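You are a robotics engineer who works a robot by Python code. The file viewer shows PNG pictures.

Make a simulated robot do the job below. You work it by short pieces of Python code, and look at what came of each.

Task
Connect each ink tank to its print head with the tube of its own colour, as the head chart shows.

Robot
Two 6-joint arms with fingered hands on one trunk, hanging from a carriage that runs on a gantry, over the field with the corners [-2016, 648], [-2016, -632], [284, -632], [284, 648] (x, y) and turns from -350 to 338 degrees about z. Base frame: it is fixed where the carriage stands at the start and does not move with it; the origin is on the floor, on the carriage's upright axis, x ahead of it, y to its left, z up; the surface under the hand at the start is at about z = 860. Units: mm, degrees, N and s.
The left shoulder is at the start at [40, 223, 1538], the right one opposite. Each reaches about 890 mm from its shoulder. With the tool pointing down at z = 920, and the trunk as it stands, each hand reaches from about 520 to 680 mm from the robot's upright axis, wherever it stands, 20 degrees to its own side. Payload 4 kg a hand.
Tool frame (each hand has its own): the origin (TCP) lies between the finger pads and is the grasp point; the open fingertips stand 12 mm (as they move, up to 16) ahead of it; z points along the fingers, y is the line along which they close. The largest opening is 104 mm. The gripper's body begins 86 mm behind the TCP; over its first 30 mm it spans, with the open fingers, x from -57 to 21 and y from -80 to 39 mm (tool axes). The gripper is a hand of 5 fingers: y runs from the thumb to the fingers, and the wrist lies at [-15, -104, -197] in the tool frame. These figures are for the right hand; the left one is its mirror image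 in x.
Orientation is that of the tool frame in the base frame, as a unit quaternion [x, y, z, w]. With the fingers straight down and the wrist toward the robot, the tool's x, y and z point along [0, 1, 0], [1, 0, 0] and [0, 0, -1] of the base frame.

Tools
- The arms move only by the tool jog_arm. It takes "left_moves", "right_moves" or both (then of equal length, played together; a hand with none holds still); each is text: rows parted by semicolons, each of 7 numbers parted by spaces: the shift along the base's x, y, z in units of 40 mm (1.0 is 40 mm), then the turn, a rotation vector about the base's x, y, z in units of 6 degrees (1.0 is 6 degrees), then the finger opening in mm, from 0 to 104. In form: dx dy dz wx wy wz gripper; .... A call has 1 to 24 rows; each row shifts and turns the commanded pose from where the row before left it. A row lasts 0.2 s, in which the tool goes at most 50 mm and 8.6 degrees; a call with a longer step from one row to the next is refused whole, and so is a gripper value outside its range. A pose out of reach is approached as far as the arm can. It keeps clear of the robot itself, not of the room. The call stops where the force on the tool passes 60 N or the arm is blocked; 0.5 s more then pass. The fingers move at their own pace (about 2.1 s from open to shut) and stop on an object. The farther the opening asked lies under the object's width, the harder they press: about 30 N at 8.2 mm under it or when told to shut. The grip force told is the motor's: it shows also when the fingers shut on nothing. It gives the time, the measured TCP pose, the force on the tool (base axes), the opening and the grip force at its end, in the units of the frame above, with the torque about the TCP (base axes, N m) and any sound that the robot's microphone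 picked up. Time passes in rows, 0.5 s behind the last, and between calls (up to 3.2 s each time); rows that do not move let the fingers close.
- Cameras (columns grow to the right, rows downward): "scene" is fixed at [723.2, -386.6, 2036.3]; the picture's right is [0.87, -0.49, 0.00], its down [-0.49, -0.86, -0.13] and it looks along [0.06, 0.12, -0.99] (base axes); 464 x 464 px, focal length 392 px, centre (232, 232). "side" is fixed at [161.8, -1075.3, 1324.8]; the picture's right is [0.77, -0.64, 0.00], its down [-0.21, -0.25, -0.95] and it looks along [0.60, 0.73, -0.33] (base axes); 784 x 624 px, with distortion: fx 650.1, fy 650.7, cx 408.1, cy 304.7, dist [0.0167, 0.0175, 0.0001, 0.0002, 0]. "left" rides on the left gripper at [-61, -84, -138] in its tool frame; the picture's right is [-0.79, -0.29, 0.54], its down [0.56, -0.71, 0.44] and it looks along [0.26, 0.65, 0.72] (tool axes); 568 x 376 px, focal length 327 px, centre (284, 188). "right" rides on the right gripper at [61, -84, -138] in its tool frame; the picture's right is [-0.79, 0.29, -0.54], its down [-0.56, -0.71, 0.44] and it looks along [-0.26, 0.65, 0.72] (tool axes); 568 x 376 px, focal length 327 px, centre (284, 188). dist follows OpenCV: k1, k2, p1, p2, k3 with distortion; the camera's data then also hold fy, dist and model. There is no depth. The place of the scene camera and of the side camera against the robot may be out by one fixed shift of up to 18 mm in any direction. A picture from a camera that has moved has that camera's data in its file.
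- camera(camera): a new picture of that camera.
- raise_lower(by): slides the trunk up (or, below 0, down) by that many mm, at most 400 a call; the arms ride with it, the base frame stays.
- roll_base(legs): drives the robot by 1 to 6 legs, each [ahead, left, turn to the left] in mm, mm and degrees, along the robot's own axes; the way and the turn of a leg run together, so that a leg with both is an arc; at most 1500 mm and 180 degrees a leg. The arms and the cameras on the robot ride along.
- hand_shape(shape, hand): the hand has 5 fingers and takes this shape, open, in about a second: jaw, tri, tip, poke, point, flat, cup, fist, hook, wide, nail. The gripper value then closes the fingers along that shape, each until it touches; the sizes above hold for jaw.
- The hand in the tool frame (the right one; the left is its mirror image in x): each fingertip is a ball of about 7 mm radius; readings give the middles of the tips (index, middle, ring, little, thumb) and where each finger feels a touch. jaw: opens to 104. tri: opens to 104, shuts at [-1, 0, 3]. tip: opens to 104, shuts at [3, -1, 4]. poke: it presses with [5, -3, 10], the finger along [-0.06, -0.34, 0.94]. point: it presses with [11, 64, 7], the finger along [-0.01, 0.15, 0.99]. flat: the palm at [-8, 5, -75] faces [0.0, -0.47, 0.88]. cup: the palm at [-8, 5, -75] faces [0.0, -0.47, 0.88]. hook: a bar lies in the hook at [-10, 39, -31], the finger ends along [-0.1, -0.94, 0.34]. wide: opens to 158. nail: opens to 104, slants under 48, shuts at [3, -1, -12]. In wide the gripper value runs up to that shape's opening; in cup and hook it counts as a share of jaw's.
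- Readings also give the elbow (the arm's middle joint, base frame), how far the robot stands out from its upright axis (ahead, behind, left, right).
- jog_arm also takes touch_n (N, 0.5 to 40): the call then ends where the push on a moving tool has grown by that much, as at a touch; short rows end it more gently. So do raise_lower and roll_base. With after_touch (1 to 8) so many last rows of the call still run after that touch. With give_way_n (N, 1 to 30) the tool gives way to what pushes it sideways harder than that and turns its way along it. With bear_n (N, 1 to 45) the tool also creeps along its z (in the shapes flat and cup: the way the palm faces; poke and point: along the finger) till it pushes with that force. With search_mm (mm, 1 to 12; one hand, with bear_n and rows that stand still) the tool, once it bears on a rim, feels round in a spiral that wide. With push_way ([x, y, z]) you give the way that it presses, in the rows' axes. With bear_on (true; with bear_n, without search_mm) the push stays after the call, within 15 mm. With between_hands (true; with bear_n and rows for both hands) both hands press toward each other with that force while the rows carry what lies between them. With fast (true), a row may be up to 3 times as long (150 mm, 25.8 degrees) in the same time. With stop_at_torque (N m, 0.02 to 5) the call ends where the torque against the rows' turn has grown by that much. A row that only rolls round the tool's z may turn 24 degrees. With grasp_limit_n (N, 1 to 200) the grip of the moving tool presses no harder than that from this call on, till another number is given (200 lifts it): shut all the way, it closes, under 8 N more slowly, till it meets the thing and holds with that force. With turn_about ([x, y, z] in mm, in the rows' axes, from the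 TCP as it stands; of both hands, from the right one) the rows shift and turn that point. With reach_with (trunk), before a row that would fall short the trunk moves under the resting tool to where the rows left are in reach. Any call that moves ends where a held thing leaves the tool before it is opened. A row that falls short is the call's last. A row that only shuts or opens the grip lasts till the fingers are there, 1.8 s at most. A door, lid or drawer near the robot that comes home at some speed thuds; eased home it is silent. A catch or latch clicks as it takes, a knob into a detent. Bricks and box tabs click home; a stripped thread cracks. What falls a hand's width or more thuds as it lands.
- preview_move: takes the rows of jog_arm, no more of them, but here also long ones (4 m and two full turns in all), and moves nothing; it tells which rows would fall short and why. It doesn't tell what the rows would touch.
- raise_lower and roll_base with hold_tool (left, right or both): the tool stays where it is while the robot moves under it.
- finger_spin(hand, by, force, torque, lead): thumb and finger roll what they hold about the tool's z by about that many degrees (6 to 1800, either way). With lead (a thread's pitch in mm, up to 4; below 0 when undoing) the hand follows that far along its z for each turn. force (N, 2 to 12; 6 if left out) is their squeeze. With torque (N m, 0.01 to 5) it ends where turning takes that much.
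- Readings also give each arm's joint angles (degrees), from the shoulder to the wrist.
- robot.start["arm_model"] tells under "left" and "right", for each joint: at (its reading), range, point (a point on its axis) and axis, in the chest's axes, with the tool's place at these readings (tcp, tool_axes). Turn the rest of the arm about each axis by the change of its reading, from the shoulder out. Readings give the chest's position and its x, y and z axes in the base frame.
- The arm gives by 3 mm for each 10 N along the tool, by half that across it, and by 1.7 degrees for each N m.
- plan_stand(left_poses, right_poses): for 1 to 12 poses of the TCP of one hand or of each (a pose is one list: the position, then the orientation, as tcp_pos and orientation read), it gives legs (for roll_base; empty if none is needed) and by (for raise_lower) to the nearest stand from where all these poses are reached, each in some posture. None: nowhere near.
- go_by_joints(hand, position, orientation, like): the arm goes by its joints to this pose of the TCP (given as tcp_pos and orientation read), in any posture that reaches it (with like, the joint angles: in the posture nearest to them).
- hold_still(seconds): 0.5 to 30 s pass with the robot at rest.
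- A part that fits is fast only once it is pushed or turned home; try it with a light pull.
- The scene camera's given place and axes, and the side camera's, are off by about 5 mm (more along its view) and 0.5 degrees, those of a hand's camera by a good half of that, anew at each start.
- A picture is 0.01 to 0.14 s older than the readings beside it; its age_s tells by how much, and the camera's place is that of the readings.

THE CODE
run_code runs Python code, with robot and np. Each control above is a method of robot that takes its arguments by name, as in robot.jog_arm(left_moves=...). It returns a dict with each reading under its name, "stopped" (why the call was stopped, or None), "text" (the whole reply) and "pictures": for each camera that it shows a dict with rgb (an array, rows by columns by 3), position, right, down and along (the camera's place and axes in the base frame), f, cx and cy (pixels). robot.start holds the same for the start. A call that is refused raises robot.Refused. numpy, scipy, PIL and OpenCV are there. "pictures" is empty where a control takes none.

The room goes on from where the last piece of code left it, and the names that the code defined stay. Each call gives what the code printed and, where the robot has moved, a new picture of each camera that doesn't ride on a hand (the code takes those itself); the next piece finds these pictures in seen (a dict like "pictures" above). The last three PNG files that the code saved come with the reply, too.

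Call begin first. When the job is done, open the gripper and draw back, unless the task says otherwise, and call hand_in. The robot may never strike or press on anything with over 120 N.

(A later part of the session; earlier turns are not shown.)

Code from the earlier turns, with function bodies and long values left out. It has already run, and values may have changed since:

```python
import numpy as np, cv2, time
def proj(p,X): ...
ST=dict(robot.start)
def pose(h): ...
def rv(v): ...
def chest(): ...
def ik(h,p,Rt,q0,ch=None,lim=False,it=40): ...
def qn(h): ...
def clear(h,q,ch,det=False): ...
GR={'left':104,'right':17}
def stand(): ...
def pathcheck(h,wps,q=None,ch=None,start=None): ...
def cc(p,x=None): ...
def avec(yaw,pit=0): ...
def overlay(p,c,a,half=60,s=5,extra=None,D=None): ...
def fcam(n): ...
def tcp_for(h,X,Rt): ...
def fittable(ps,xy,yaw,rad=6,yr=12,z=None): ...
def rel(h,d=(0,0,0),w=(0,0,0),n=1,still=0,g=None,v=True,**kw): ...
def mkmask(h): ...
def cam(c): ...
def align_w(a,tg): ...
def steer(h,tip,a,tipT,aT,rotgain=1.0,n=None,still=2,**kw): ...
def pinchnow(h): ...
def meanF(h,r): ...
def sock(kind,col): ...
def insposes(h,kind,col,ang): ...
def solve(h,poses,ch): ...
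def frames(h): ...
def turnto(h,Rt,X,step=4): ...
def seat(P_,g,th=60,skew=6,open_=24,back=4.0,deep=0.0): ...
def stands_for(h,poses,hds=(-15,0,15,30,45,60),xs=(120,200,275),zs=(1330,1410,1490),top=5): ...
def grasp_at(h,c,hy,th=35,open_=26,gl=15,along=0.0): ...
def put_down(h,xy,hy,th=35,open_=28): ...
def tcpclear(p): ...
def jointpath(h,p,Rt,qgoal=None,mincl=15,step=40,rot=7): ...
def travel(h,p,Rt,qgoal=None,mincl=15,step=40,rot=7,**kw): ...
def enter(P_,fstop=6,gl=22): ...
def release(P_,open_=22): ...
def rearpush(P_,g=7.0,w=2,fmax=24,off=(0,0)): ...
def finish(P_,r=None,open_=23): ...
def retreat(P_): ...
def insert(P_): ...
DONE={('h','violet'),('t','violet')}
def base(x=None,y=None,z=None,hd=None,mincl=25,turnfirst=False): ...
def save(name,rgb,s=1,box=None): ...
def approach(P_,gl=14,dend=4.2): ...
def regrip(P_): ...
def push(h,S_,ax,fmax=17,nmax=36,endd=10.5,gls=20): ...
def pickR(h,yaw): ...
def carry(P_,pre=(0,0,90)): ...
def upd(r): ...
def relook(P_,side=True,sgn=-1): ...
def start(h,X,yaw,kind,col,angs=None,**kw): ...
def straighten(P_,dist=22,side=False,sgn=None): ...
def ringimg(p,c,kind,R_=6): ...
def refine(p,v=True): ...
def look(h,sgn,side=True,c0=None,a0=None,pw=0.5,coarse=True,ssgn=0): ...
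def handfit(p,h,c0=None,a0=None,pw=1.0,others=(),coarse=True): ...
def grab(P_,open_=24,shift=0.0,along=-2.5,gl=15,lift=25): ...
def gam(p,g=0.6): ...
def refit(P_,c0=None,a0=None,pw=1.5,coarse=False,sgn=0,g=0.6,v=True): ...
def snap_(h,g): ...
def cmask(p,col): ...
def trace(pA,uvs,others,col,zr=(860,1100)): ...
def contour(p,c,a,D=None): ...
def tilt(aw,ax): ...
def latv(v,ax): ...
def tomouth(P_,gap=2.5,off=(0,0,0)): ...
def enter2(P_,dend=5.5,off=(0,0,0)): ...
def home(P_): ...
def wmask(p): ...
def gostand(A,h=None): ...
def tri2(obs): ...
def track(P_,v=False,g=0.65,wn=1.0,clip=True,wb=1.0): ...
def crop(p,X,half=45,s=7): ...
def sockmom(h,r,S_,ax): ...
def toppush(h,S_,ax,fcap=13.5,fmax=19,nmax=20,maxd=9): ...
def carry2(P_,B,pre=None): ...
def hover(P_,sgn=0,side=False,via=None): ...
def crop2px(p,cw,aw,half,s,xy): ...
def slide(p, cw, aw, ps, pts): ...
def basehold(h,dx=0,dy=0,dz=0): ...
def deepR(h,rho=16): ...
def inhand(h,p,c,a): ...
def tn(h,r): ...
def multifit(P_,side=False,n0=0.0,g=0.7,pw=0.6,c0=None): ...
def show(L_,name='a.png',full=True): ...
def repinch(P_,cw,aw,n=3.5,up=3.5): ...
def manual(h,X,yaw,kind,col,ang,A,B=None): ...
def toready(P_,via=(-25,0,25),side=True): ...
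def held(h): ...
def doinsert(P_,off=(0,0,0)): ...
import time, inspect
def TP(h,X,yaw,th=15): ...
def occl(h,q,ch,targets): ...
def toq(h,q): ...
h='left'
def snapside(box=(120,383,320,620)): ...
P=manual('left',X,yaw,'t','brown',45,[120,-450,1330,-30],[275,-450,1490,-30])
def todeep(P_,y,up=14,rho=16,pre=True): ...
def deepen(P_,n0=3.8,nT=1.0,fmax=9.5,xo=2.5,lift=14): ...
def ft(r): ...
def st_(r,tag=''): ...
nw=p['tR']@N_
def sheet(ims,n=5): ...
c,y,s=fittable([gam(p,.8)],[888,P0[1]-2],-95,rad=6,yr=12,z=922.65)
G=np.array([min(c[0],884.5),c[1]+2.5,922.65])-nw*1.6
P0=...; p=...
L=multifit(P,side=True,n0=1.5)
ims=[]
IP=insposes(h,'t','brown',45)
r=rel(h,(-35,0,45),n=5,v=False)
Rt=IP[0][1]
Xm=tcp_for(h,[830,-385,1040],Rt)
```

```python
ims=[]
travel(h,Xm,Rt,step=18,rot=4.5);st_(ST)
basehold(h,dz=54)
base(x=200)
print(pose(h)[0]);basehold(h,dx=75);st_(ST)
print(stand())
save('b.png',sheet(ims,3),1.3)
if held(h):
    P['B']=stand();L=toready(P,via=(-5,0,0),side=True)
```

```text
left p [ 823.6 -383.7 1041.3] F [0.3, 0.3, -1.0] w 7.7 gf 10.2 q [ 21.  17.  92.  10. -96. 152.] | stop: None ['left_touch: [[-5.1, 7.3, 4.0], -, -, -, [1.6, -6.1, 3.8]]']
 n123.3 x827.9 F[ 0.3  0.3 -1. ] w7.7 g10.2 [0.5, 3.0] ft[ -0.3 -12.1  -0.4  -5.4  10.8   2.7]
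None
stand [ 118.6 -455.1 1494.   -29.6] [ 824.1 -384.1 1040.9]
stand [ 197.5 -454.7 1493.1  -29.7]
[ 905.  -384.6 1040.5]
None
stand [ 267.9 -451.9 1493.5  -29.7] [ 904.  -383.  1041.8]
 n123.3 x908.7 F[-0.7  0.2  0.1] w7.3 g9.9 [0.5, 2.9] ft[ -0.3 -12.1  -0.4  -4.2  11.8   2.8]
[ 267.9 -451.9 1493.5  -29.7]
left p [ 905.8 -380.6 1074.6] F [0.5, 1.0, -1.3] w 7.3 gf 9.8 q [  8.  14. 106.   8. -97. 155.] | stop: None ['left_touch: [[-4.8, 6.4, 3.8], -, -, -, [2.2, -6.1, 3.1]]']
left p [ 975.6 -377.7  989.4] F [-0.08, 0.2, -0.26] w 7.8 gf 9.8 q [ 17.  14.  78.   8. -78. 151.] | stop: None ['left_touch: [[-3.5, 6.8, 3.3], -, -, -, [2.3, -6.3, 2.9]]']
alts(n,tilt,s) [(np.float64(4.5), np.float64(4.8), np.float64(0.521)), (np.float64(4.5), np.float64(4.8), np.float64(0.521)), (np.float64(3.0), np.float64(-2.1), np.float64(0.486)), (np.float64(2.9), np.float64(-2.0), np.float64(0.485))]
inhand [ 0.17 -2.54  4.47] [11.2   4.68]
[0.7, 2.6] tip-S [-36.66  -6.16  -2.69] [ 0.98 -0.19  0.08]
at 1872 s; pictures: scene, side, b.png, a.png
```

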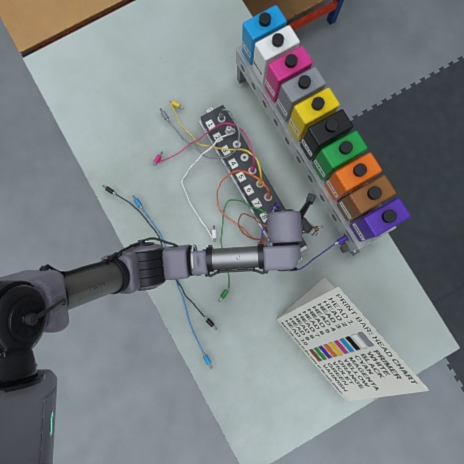

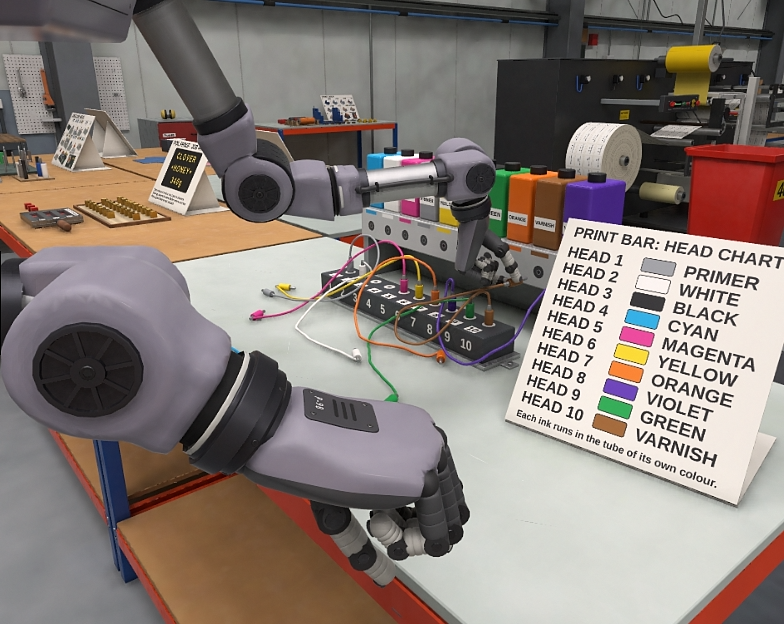

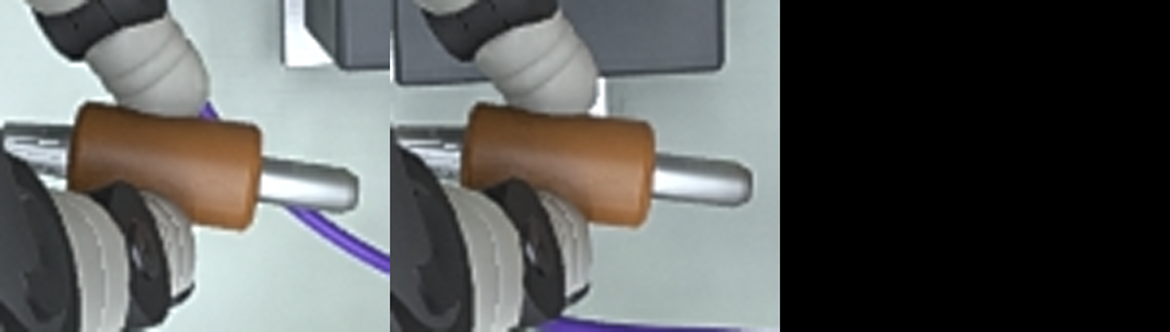

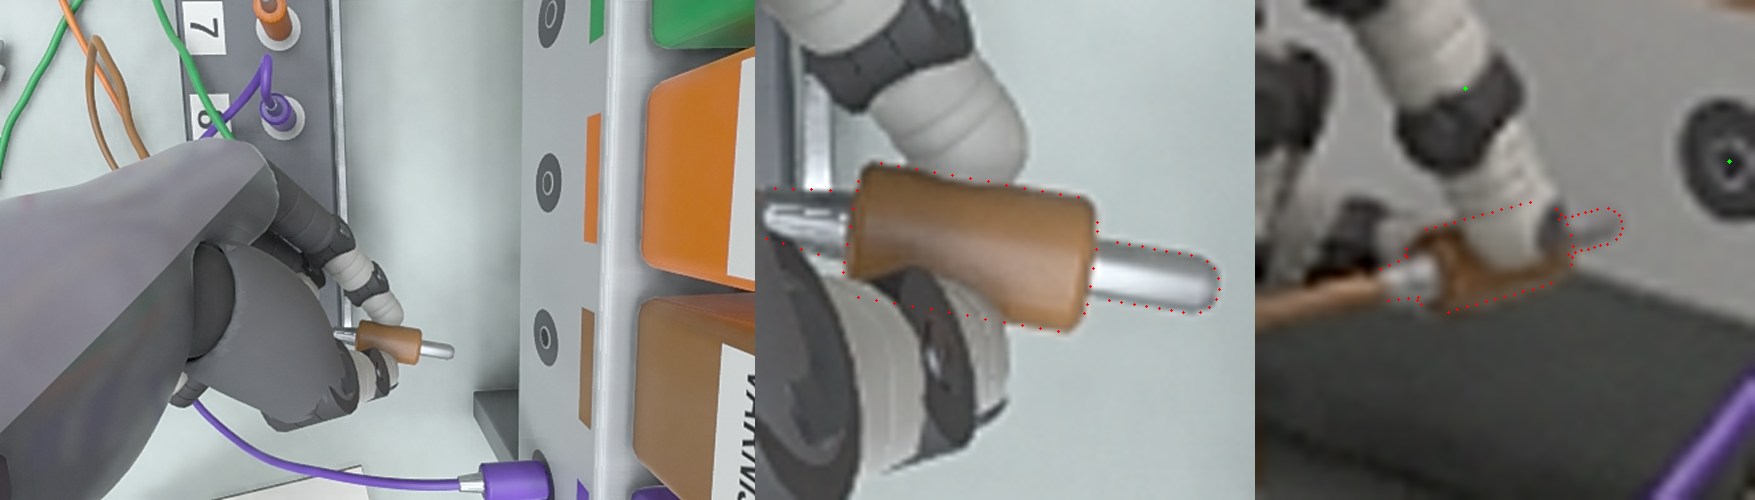

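```python
S_,ax_=sock('t','brown')
def endclear(P_,L_,gain=1.0,dep=14.7):
    h=P_['h'];S_,ax_=sock(P_['kind'],P_['col']);w=align_w(L_['aw'],ax_)*gain;tp,tR=L_['p']['tp'],L_['p']['tR']
    Rn=rv(w)@tR;tipl=tR.T@(L_['tip']-tp);pn=S_+ax_*dep-Rn@tipl;q,ok=ik(h,pn,Rn,qn(h),chest());return ok,q.round(),clear(h,q,chest(),True)
for g in(0,0.5,1): print(g,endclear(P,L,g))
steer(h,L['tip'],L['aw'],S_-ax_*18,ax_,rotgain=0.8,v=False)
L=multifit(P,side=True,n0=3);print(L['tip']-S_,L['aw'],ft(ST))
steer(h,L['tip'],L['aw'],S_-ax_*7,ax_,rotgain=0.5,v=False)
L=multifit(P,side=True,n0=3);print(L['tip']-S_,L['aw'],ft(ST));show(L)
```

```text
0 (True, array([ 27.,  16.,  63.,  10., -73., 147.]), {'table': (120, 17), 'bar': (67, 17), 'rack': (23, 19), 'tanks': (9, 18), 'cam': (721, 0), 'bench2': (851, 3), 'chart': (105, 10)})
0.5 (True, array([ 29.,  15.,  61.,   8., -76., 153.]), {'table': (123, 17), 'bar': (69, 17), 'rack': (23, 19), 'tanks': (8, 18), 'cam': (721, 0), 'bench2': (862, 3), 'chart': (96, 10)})
1 (True, array([ 31.,  13.,  59.,   6., -78., 158.]), {'table': (126, 17), 'bar': (72, 17), 'rack': (23, 19), 'tanks': (7, 18), 'cam': (721, 0), 'bench2': (875, 3), 'chart': (87, 10)})
alts(n,tilt,s) [(np.float64(3.5), np.float64(3.7), np.float64(0.603)), (np.float64(3.5), np.float64(3.7), np.float64(0.603)), (np.float64(3.5), np.float64(3.7), np.float64(0.603)), (np.float64(1.9), np.float64(-14.5), np.float64(0.539))]
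inhand [ 0.17 -2.23  3.52] [12.8   3.59]
[-17.41   0.01   2.4 ] [ 1.   -0.05  0.05] [ -0.3 -12.1  -0.4  -5.   10.5   3.7]
alts(n,tilt,s) [(np.float64(3.0), np.float64(3.3), np.float64(0.509)), (np.float64(3.0), np.float64(3.2), np.float64(0.509)), (np.float64(1.4), np.float64(-14.8), np.float64(0.462)), (np.float64(1.6), np.float64(-13.6), np.float64(0.462))]
inhand [ 0.13 -2.07  2.99] [13.23  3.17]
[-7.32  0.08 -0.56] [ 1.   -0.02  0.04] [ -0.3 -12.1  -0.4  -4.5  10.    2.5]
at 1874 s; pictures: scene, side, a.png
```

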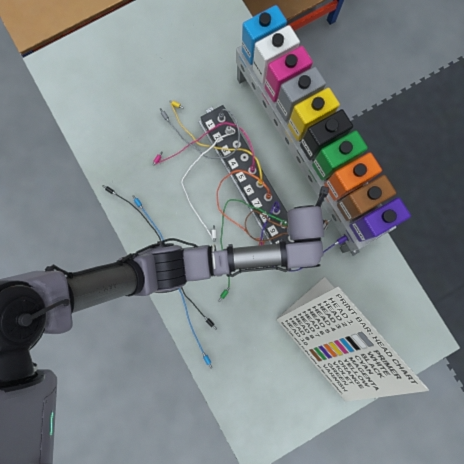

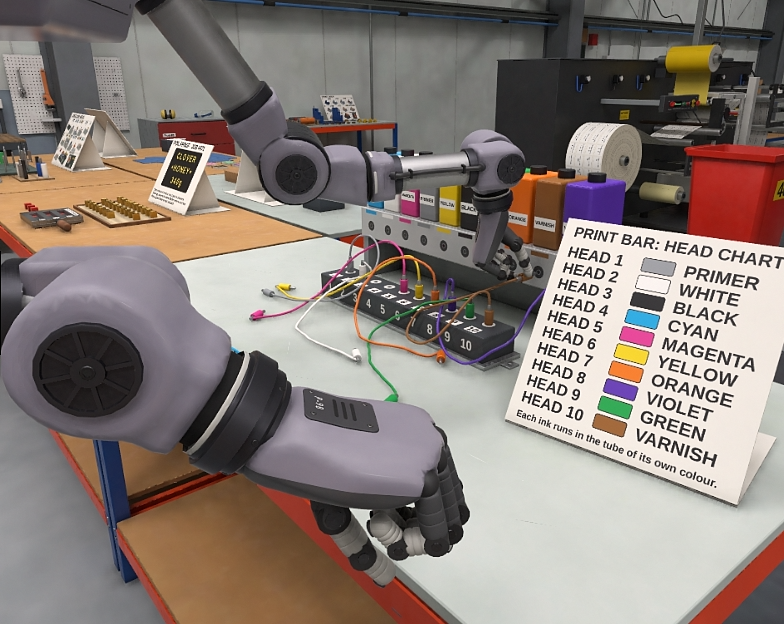

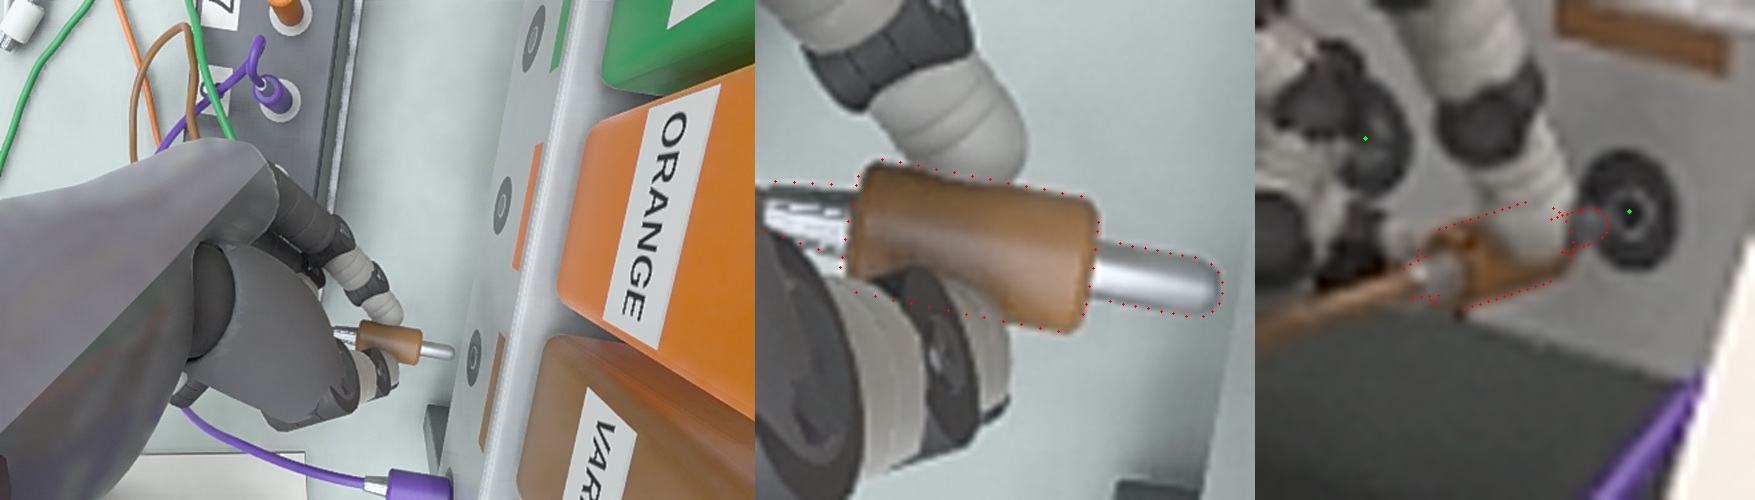

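```python
L=tomouth(P);print(ft(ST))
ok=enter2(P,dend=7.5);print(ft(ST),ST[h+'_grip_width'],ST[h+'_grip_force']);show(P['L'])
```

```text
mouth: ball off [ 0.   -0.86  1.17] gap 2.4 axis [ 1.   -0.05  0.03] tilt 3.5 s 0.39
[ -0.3 -12.1  -0.4  -3.6  11.1   2.5]
[-2.0 0.1 l[-0.5 -0.2] t2] [1.3 0.1 l[-0.4  0. ] t5] [2.0 0.3 l[-0.3 -0.1] t5] [3.2 0.3 l[-0.7  0.2] t5] [3.3 0.7 l[-0.4  0.7] t3] [4.0 2.3 l[0.2 0.4] t1] [4.7 3.5 l[-0.1  0.5] t2] [5.4 4.1 l[0.3 0.1] t2] [5.5 4.3 l[0.3 0.5] t2] [5.8 4.1 l[0.3 0.9] t2] [6.7 3.3 l[0.3 0.1] t1] [7.4 3.0 l[ 0.  -0.2] t2] [8.5 4.2 l[0.5 0.4] t1] entered ball [5.37 0.3  0.18] axis [ 1.   -0.01  0.02] [-4.22  0.53  0.42]
[ -0.3 -12.1  -0.4  -3.6  11.1   2.5] 7.7 10.1
at 1898 s; pictures: scene, side, b.png, a.png
```

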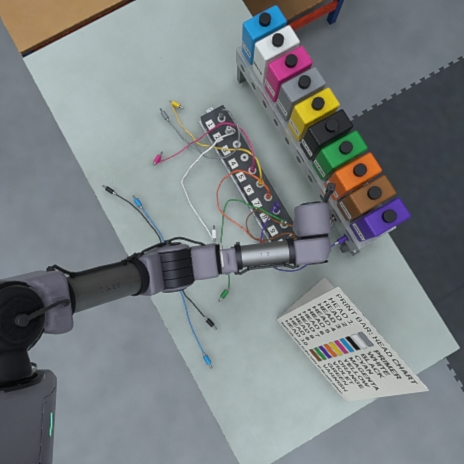

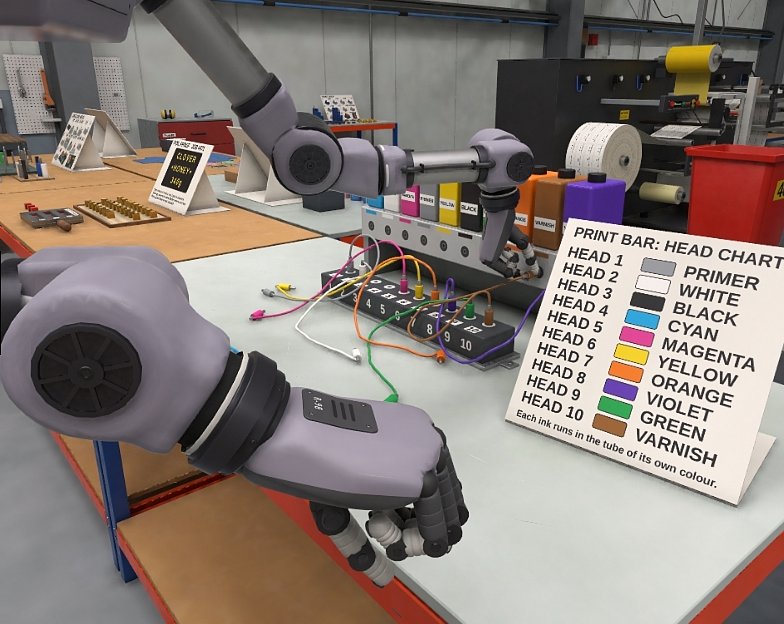

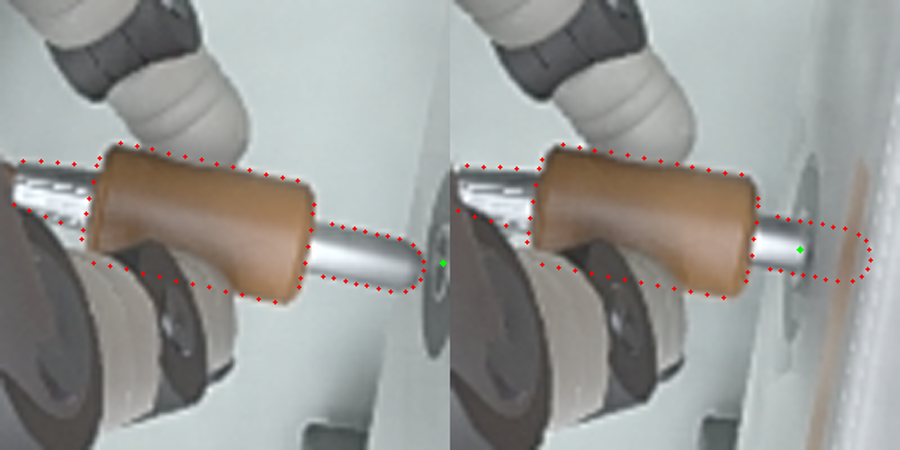

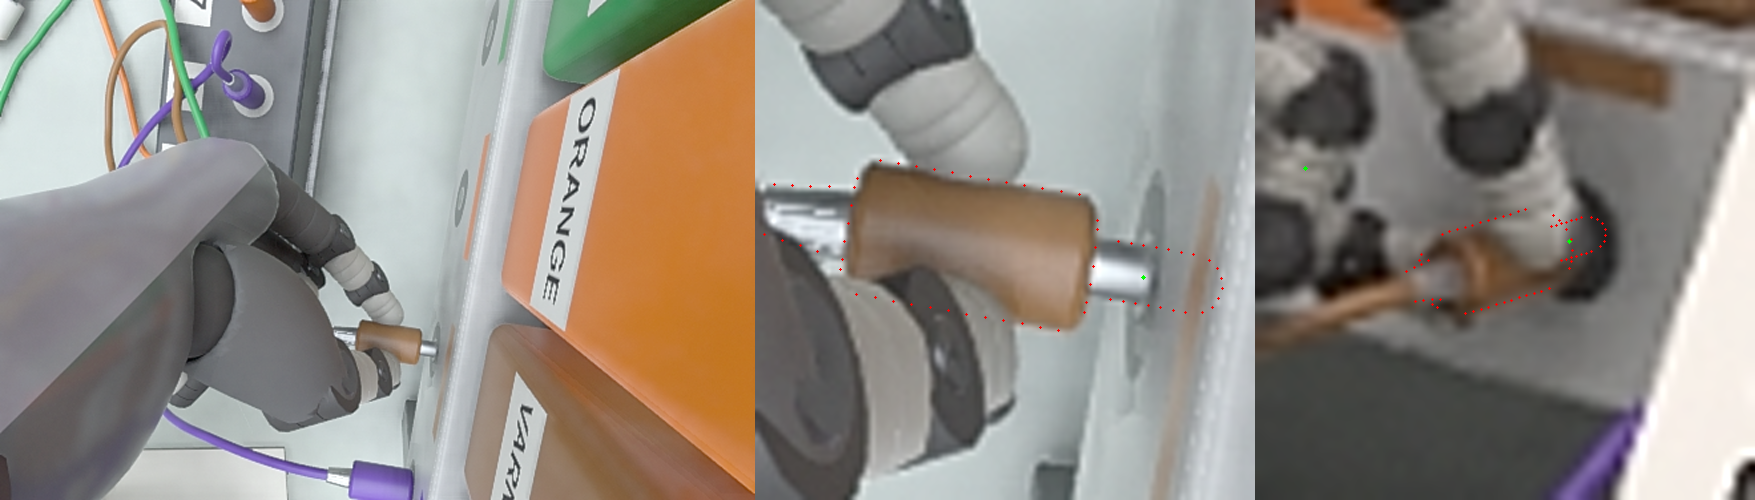

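```python
src=inspect.getsource(push).replace("gls=20):","gls=20,slope=None):").replace("max(fa-4,0)*1.6","max(fa-4,0)*(SLOPE if slope is None else slope)")
import linecache
def define(src,name):
    fn='<def_%s_%d>'%(name,int(time.time()*1000)%10**9);linecache.cache[fn]=(len(src),None,src.splitlines(True),fn);exec(compile(src,fn,'exec'),globals())
define(src,'push');SLOPE=0.9;VERB=True
snap,r,PS=push(h,S_,ax_,gls=13,fmax=17,endd=9.5);print(snap,ft(r))
save('a.png',sheet([cv2.resize(gam(p,.8)['rgb'][215:300,250:350],None,fx=3,fy=3,interpolation=cv2.INTER_CUBIC) for p in PS[::max(1,len(PS)//9)]+[PS[-1]]]))
```

```text
[18.3 5.1N e(1.3,-3.1) F(-0.7,-0.7) u(-0.03,0.03) w9.4 g13 s1.3]
[17.8 7.3N e(1.2,-1.7) F(-0.2,-1.6) u(-0.01,-0.05) w9.0 g14 s0.3]
[17.1 9.2N e(0.3,-2.6) F(0.9,-2.1) u(0.05,0.00) w8.3 g16 s0.1]
[17.1 10.3N e(1.5,-3.1) F(0.5,-2.8) u(0.05,-0.03) w8.3 g18 s0.1]
[16.9 9.7N e(2.1,-3.1) F(-0.8,-2.2) u(0.01,-0.03) w8.2 g19 s0.1]
[16.1 11.6N e(1.3,-2.8) F(-0.7,-1.7) u(0.01,-0.02) w8.2 g18 s0.0]
[16.0 11.3N e(1.5,-2.7) F(-0.3,-2.0) u(-0.01,-0.01) w8.4 g19 s0.0]
[15.7 12.1N e(1.6,-2.6) F(-0.4,-2.1) u(0.03,-0.03) w8.4 g20 s0.0]
[15.7 12.4N e(1.5,-2.6) F(-0.4,-2.6) u(-0.02,-0.00) w8.0 g20 s0.0]
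[15.5 13.3N e(2.2,-3.7) F(0.8,-1.8) u(-0.01,-0.00) w8.4 g20 s0.0]
[15.2 14.6N e(2.2,-3.5) F(0.4,-3.2) u(0.01,-0.01) w8.4 g21 s0.0]
[15.2 14.6N e(2.2,-3.5) F(0.2,-3.1) u(0.01,-0.03) w8.4 g22 s0.2]
[13.6 10.3N e(1.6,-3.3) F(-0.7,-0.8) u(-0.01,-0.02) w8.0 g23 s0.4 ['heard: snap']]
True [  0.3 -12.4  -0.3  -4.5   9.1   2.3]
at 1910 s; pictures: scene, side, a.png
```

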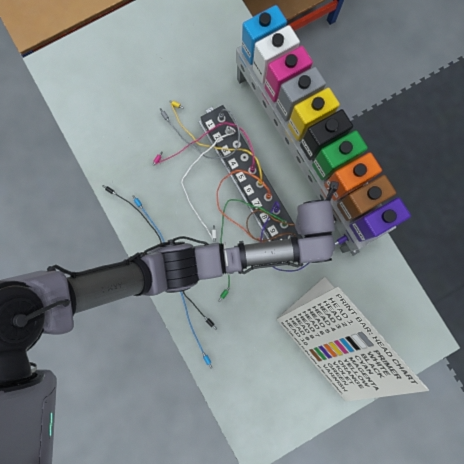

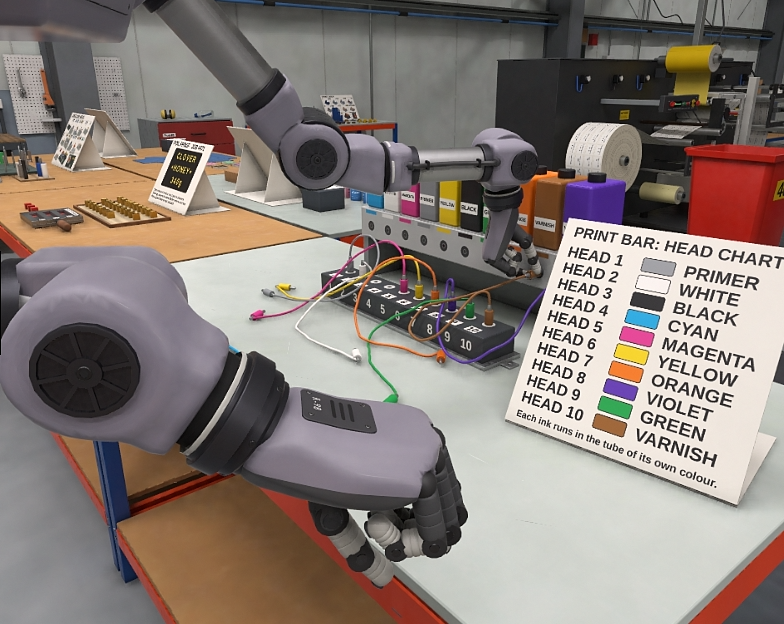

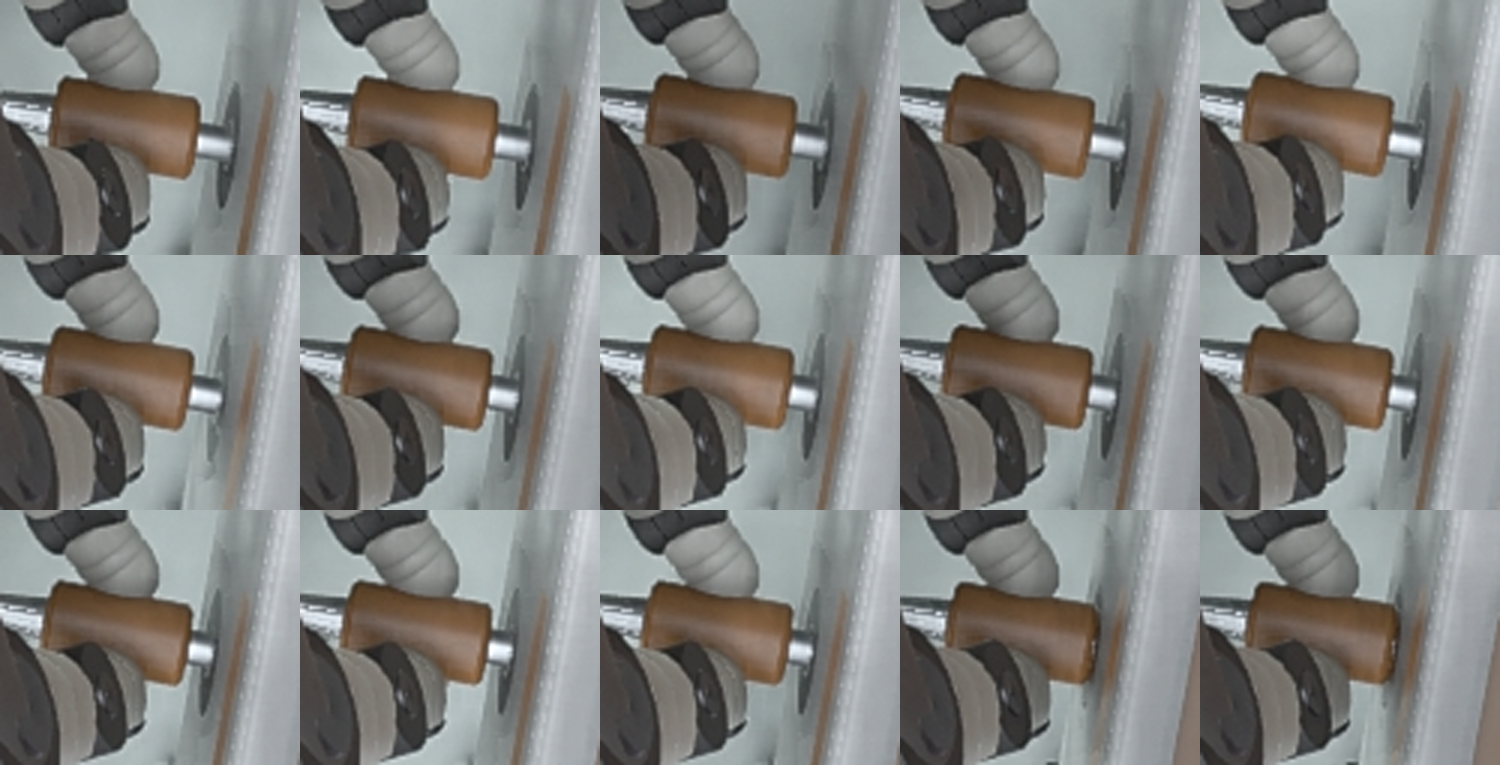

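```python
define(inspect.getsource(finish).replace("grasp_limit_n=30","grasp_limit_n=24"),'finish')
g,cw,aw=finish(P,r);print(g)
if g<1.2: retreat(P);DONE.add(('t','brown'))
p3=cc(cam(h))
save('a.png',np.hstack([cv2.resize(P['imF'],(500,500)),cv2.resize(p3['rgb'],(755,500))]))
```

```text
pressed [-13.55   0.44   2.61] []
unloaded [-2.46 -0.46 -2.42]
gap,tilt,off [-0.5  -1.75  2.36 -0.1  -0.12] s 0.57
-0.49844966820102715
left p [ 944.1 -345.8 1112.6] F [1.1, 0.4, 1.1] w 24.5 gf 0.1 q [  17.   21.  102.   16. -106.  166.] | stop: None []
at 1923 s; pictures: scene, side, a.png
```

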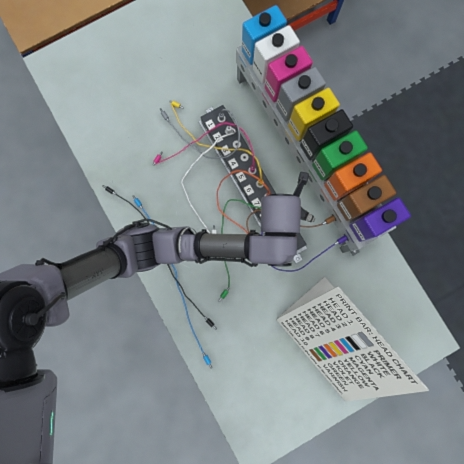

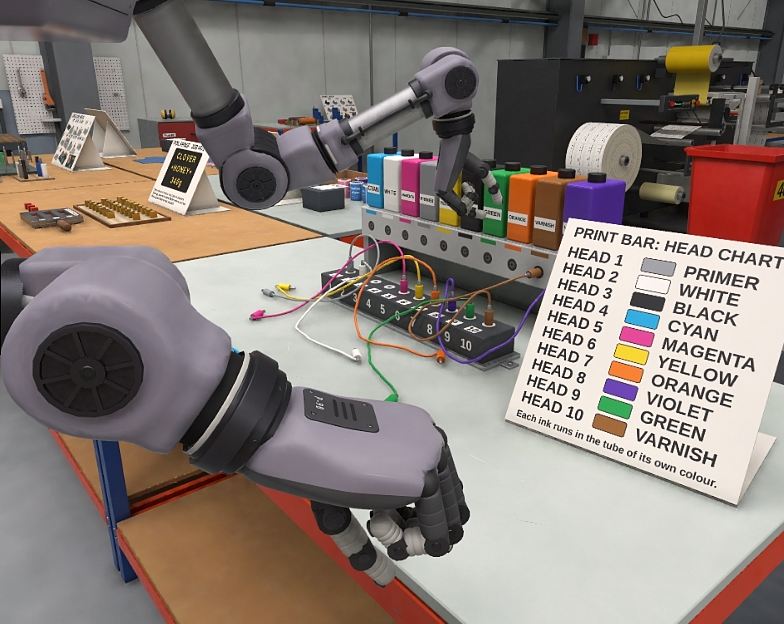

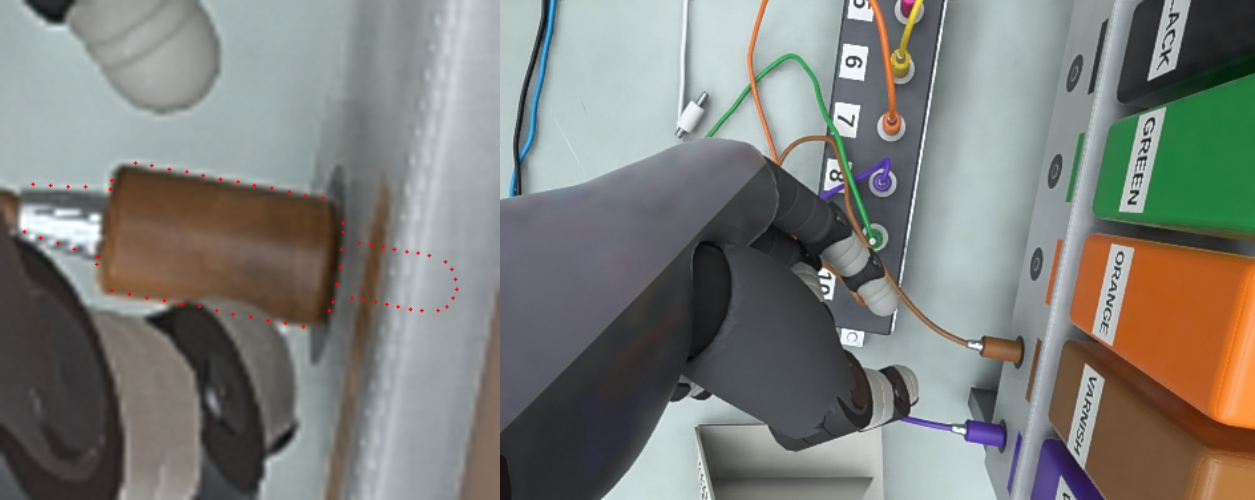

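```python
base(x=150)
p_,R_=TP(h,[770,-190,1010],-60,25)
q=solve(h,[(p_,R_)],chest())[1][0]
travel(h,p_,R_,q);rel(h,still=2,v=False)
pB=refine(cc(cam(h)));ps=fcam('side');pc=fcam('scene')
save('a.png',pB['rgb'],2)
save('b.png',cv2.resize(ps['rgb'][230:430,230:560],None,fx=4,fy=4,interpolation=cv2.INTER_CUBIC))
```

```text
stand [ 153.6 -451.1 1494.1  -29.9]
left p [ 768.7 -184.5 1014.5] F [-0.5, 0.5, -0.1] w 24.5 gf 0.0 q [-21.  40. 103.  -1. -57. 106.] | stop: None []
rings ['h4', 't1', 't2', 't3', 't4', 't5', 't6', 't7'] corr [ 0.54 -0.1   0.06 -0.05  0.01 -0.08] res 0.08000000000000002
at 1928 s; pictures: scene, side, a.png, b.png
```

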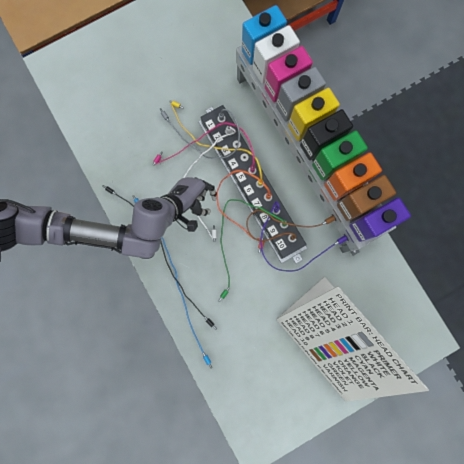

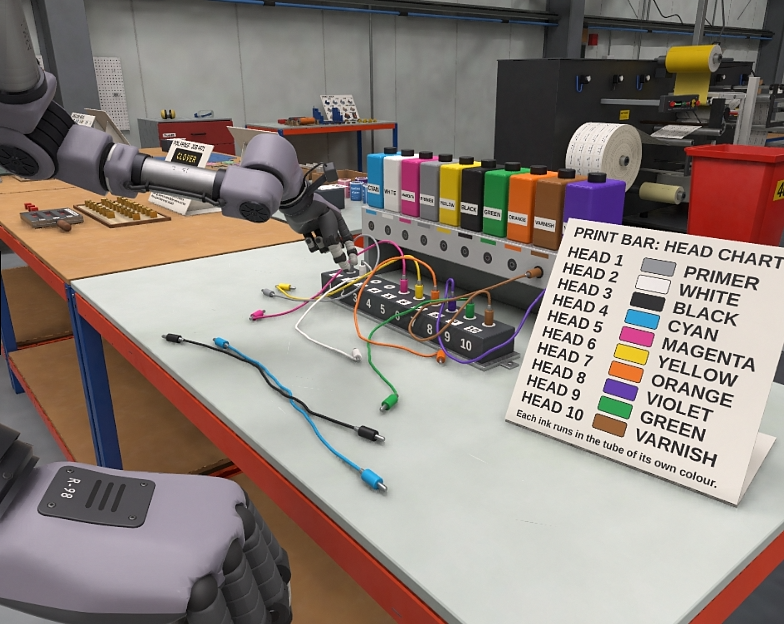

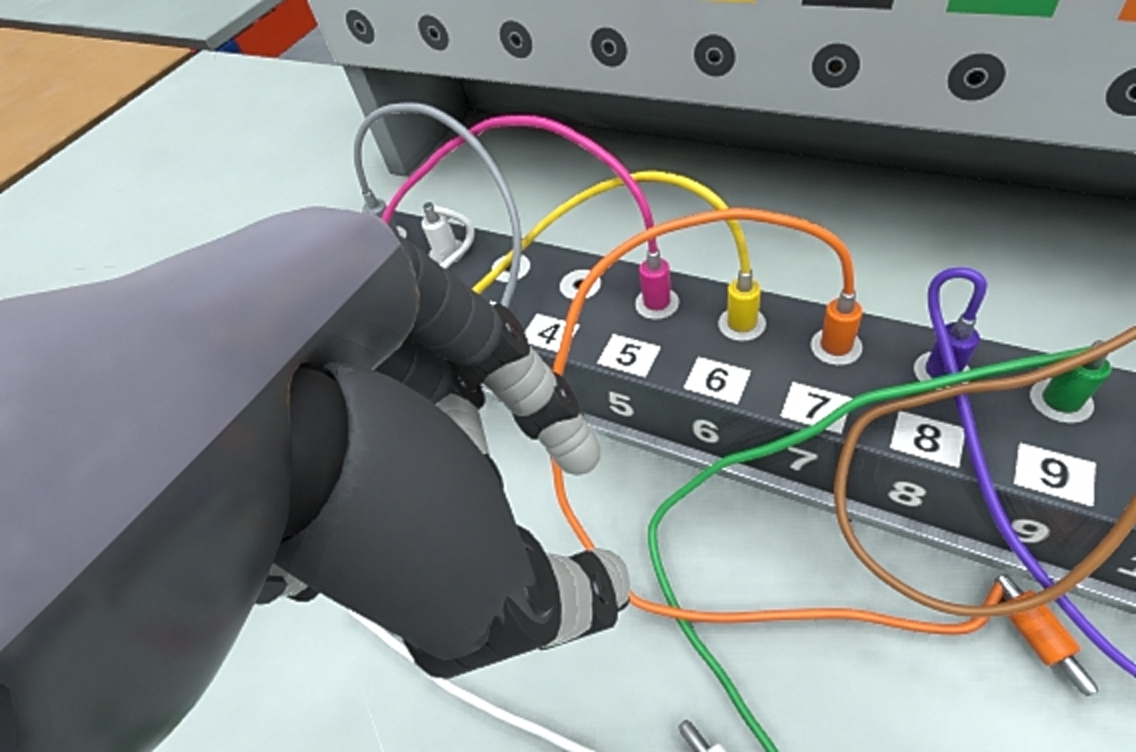

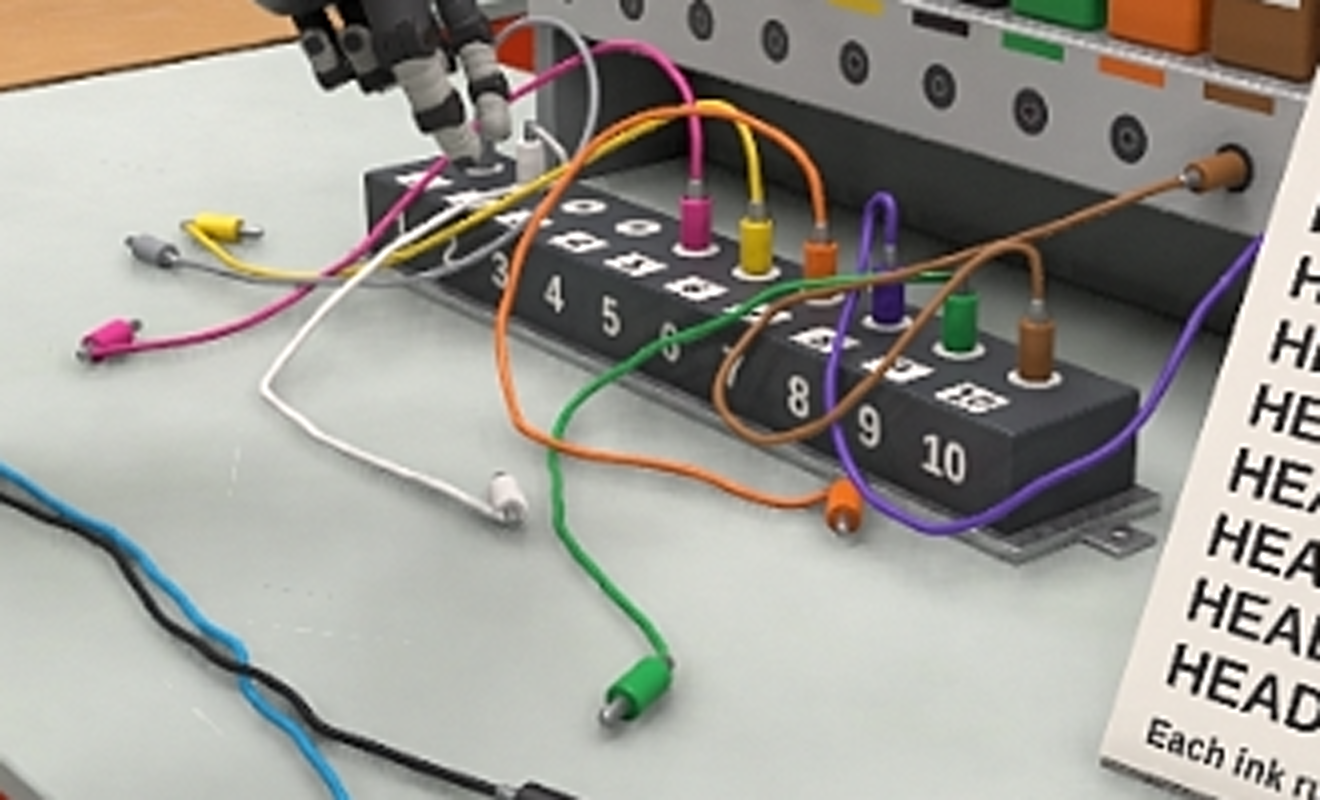

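```python
def tracefrom(pA,uvs,others,col,zr):
    return trace(pA,uvs,others,col,zr)
uvs=np.array([(720,110),(660,118),(610,142),(565,180),(535,222),(513,275),(503,330),(505,380),(518,420),(550,445),(620,460)])/4+[230,230]
T=trace(ps,uvs,[pB,pc],'orange',(860,1040))
im=cv2.resize(pB['rgb'],None,fx=2,fy=2,interpolation=cv2.INTER_CUBIC)
for q in proj(pB,T): cv2.circle(im,(int(q[0]*2),int(q[1]*2)),3,(255,0,255),-1)
im2=cv2.resize(pc['rgb'],None,fx=6,fy=6,interpolation=cv2.INTER_CUBIC)
for q in proj(pc,T): cv2.circle(im2,(int(q[0]*6),int(q[1]*6)),3,(255,0,255),-1)
save('a.png',np.hstack([im[:,300:],im2[900:1652,1050:1800]]))
```

```text
[410.3 258.5] [ 914.9  -179.59  995.5 ] [(np.float64(1014.5), 0.96), (np.float64(995.0), 0.87)]
[395.6 258.5] [ 899.51 -154.74  993.  ] [(np.float64(993.0), 0.9), (np.float64(993.0), 0.78)]
[381.9 264.3] [ 881.9  -134.74  980.5 ] [(np.float64(980.5), 0.87), (np.float64(981.0), 0.84)]
[371.3 275.4] [ 861.3  -128.43  961.  ] [(np.float64(961.5), 0.9), (np.float64(997.5), 0.39)]
[363.7 285.7] [ 769.35 -231.74  984.5 ] [(np.float64(984.5), 0.94), (np.float64(974.5), 0.21)]
[358.8 298.4] [ 771.78 -212.75  956.5 ] [(np.float64(956.5), 0.83), (np.float64(944.5), 0.24)]
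[355.3 312.2] [ 807.23 -149.89  905.5 ] [(np.float64(901.5), 0.92), (np.float64(905.0), 0.5)]
[356.6 325.5] [ 811.71 -146.24  877.  ] [(np.float64(874.5), 0.93), (np.float64(877.5), 0.2)]
[359.9 335.5] [ 793.64 -181.9   872.5 ] [(np.float64(873.0), 0.88), (np.float64(872.0), 0.17)]
[367.2 340.6] [ 796.8  -199.84  867.5 ] [(np.float64(867.5), 0.83), (np.float64(867.5), 0.4)]
[385.5 344.9] [ 811.14 -235.06  866.5 ] [(np.float64(866.5), 0.9), (np.float64(866.5), 0.17)]
at 1928 s; pictures: a.png
```

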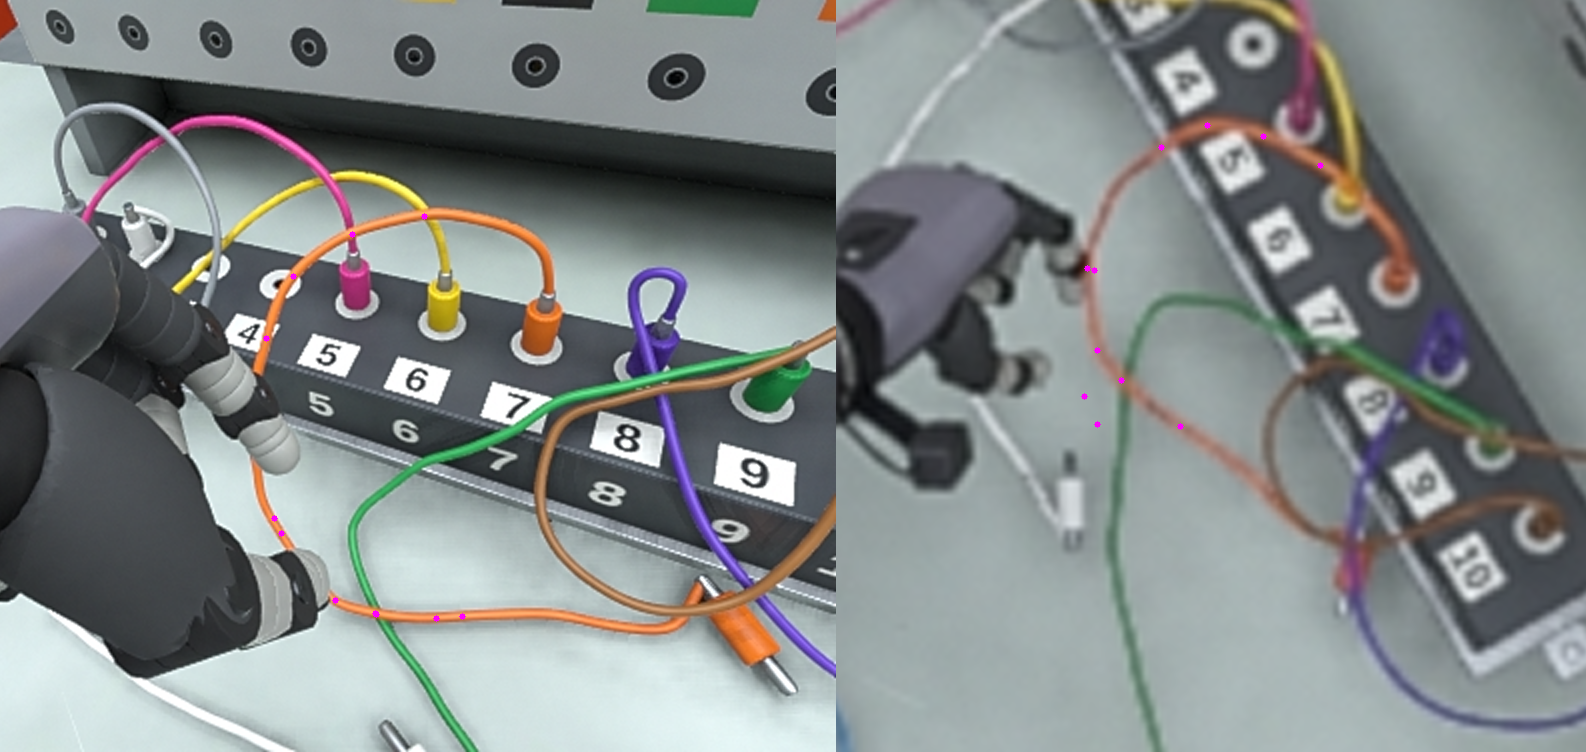

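```python
T2=trace(pB,np.array([(598,268),(577,303),(566,345),(560,372)])/2,[ps,pc],'orange',(890,990))
poses=[TP(h,[822,-140,960],-140,-10),TP(h,[822,-140,905],-140,-10),TP(h,[700,-130,930],-90,10),TP(h,[760,-220,1110],-100,15),TP(h,[780,-340,1070],-100,15),TP(h,[780,-230,915],-90,15)]
res=stands_for(h,poses,hds=(15,30,45),xs=(50,120,200),zs=(1330,1410,1490),top=8)
```

```text
[299.5 134.5] [ 881.84 -137.87  985.5 ] [(np.float64(985.5), 0.88), (np.float64(985.5), 0.85)]
[288.7 151.7] [ 871.26 -131.01  973.5 ] [(np.float64(973.0), 0.78), (np.float64(974.0), 0.74)]
[283.1 172.4] [ 858.9  -129.28  959.5 ] [(np.float64(959.5), 0.94), (np.float64(938.0), 0.3)]
[279.9 185.5] [ 850.53 -128.82  951.  ] [(np.float64(951.0), 0.92), (np.float64(939.0), 0.16)]
65.0 [  50. -300. 1410.  -30.] [ 21.  28.  64.  34. -45. -26.] [81, 30, 95, 232, 188, 65] 53
65.0 [  50. -150. 1410.  -45.] [ 11.  31.  74.  20. -43.   1.] [81, 30, 95, 217, 188, 65] 53
63.9 [ 120. -450. 1410.  -15.] [ 23.  28.  64.  46. -50. -44.] [81, 30, 95, 232, 188, 65] 53
63.7 [  50. -375. 1410.  -30.] [ 18.  37.  62.  48. -43. -33.] [81, 30, 95, 232, 188, 65] 53
62.4 [ 120. -150. 1490.  -45.] [  2.  24.  73.  10. -34.   7.] [81, 30, 95, 232, 188, 65] 53
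62.0 [ 120. -225. 1490.  -45.] [ -6.  32.  76.  18. -29.   8.] [81, 30, 95, 232, 188, 65] 53
61.9 [  50. -450. 1330.  -15.] [ 41.  27.  51.  43. -57. -48.] [81, 30, 95, 204, 188, 65] 53
61.3 [ 120. -300. 1410.  -30.] [  5.  30.  84.  29. -46. -13.] [81, 30, 95, 208, 188, 65] 53
at 1928 s; pictures: none, as the robot has not moved
```

```python
base(x=120,y=-300);base(z=1410)
GR[h]=36
p_,R_=TP(h,[815,-142,975],-145,-10)
q=solve(h,[(p_,R_)],chest())[1][0]
travel(h,p_,R_,q);rel(h,still=2,v=False)
pB=refine(cc(cam(h)));ps=fcam('side');pc=fcam('scene')
TT=np.array([[850.5,-128.8,951],[830,-132,927],[815,-142,903],[797,-170,876]])
im=cv2.resize(pB['rgb'],None,fx=2,fy=2,interpolation=cv2.INTER_CUBIC)
for q in proj(pB,TT): cv2.circle(im,(int(q[0]*2),int(q[1]*2)),3,(255,0,255),-1)
save('a.png',im)
```

```text
stand [ 121.2 -308.2 1493.8  -29.5]
stand [ 121.1 -307.7 1410.3  -29.5]
left p [ 818.8 -139.5  977.2] F [-0.1, -0.1, 0.3] w 36.4 gf 0.1 q [  4.  38.  96.  37. -54. -12.] | stop: None []
rings ['t8'] corr [ 0.44  0.05  0.24 -0.04 -0.   -0.03] res 0.020000000000000004
at 1935 s; pictures: scene, side, a.png
```

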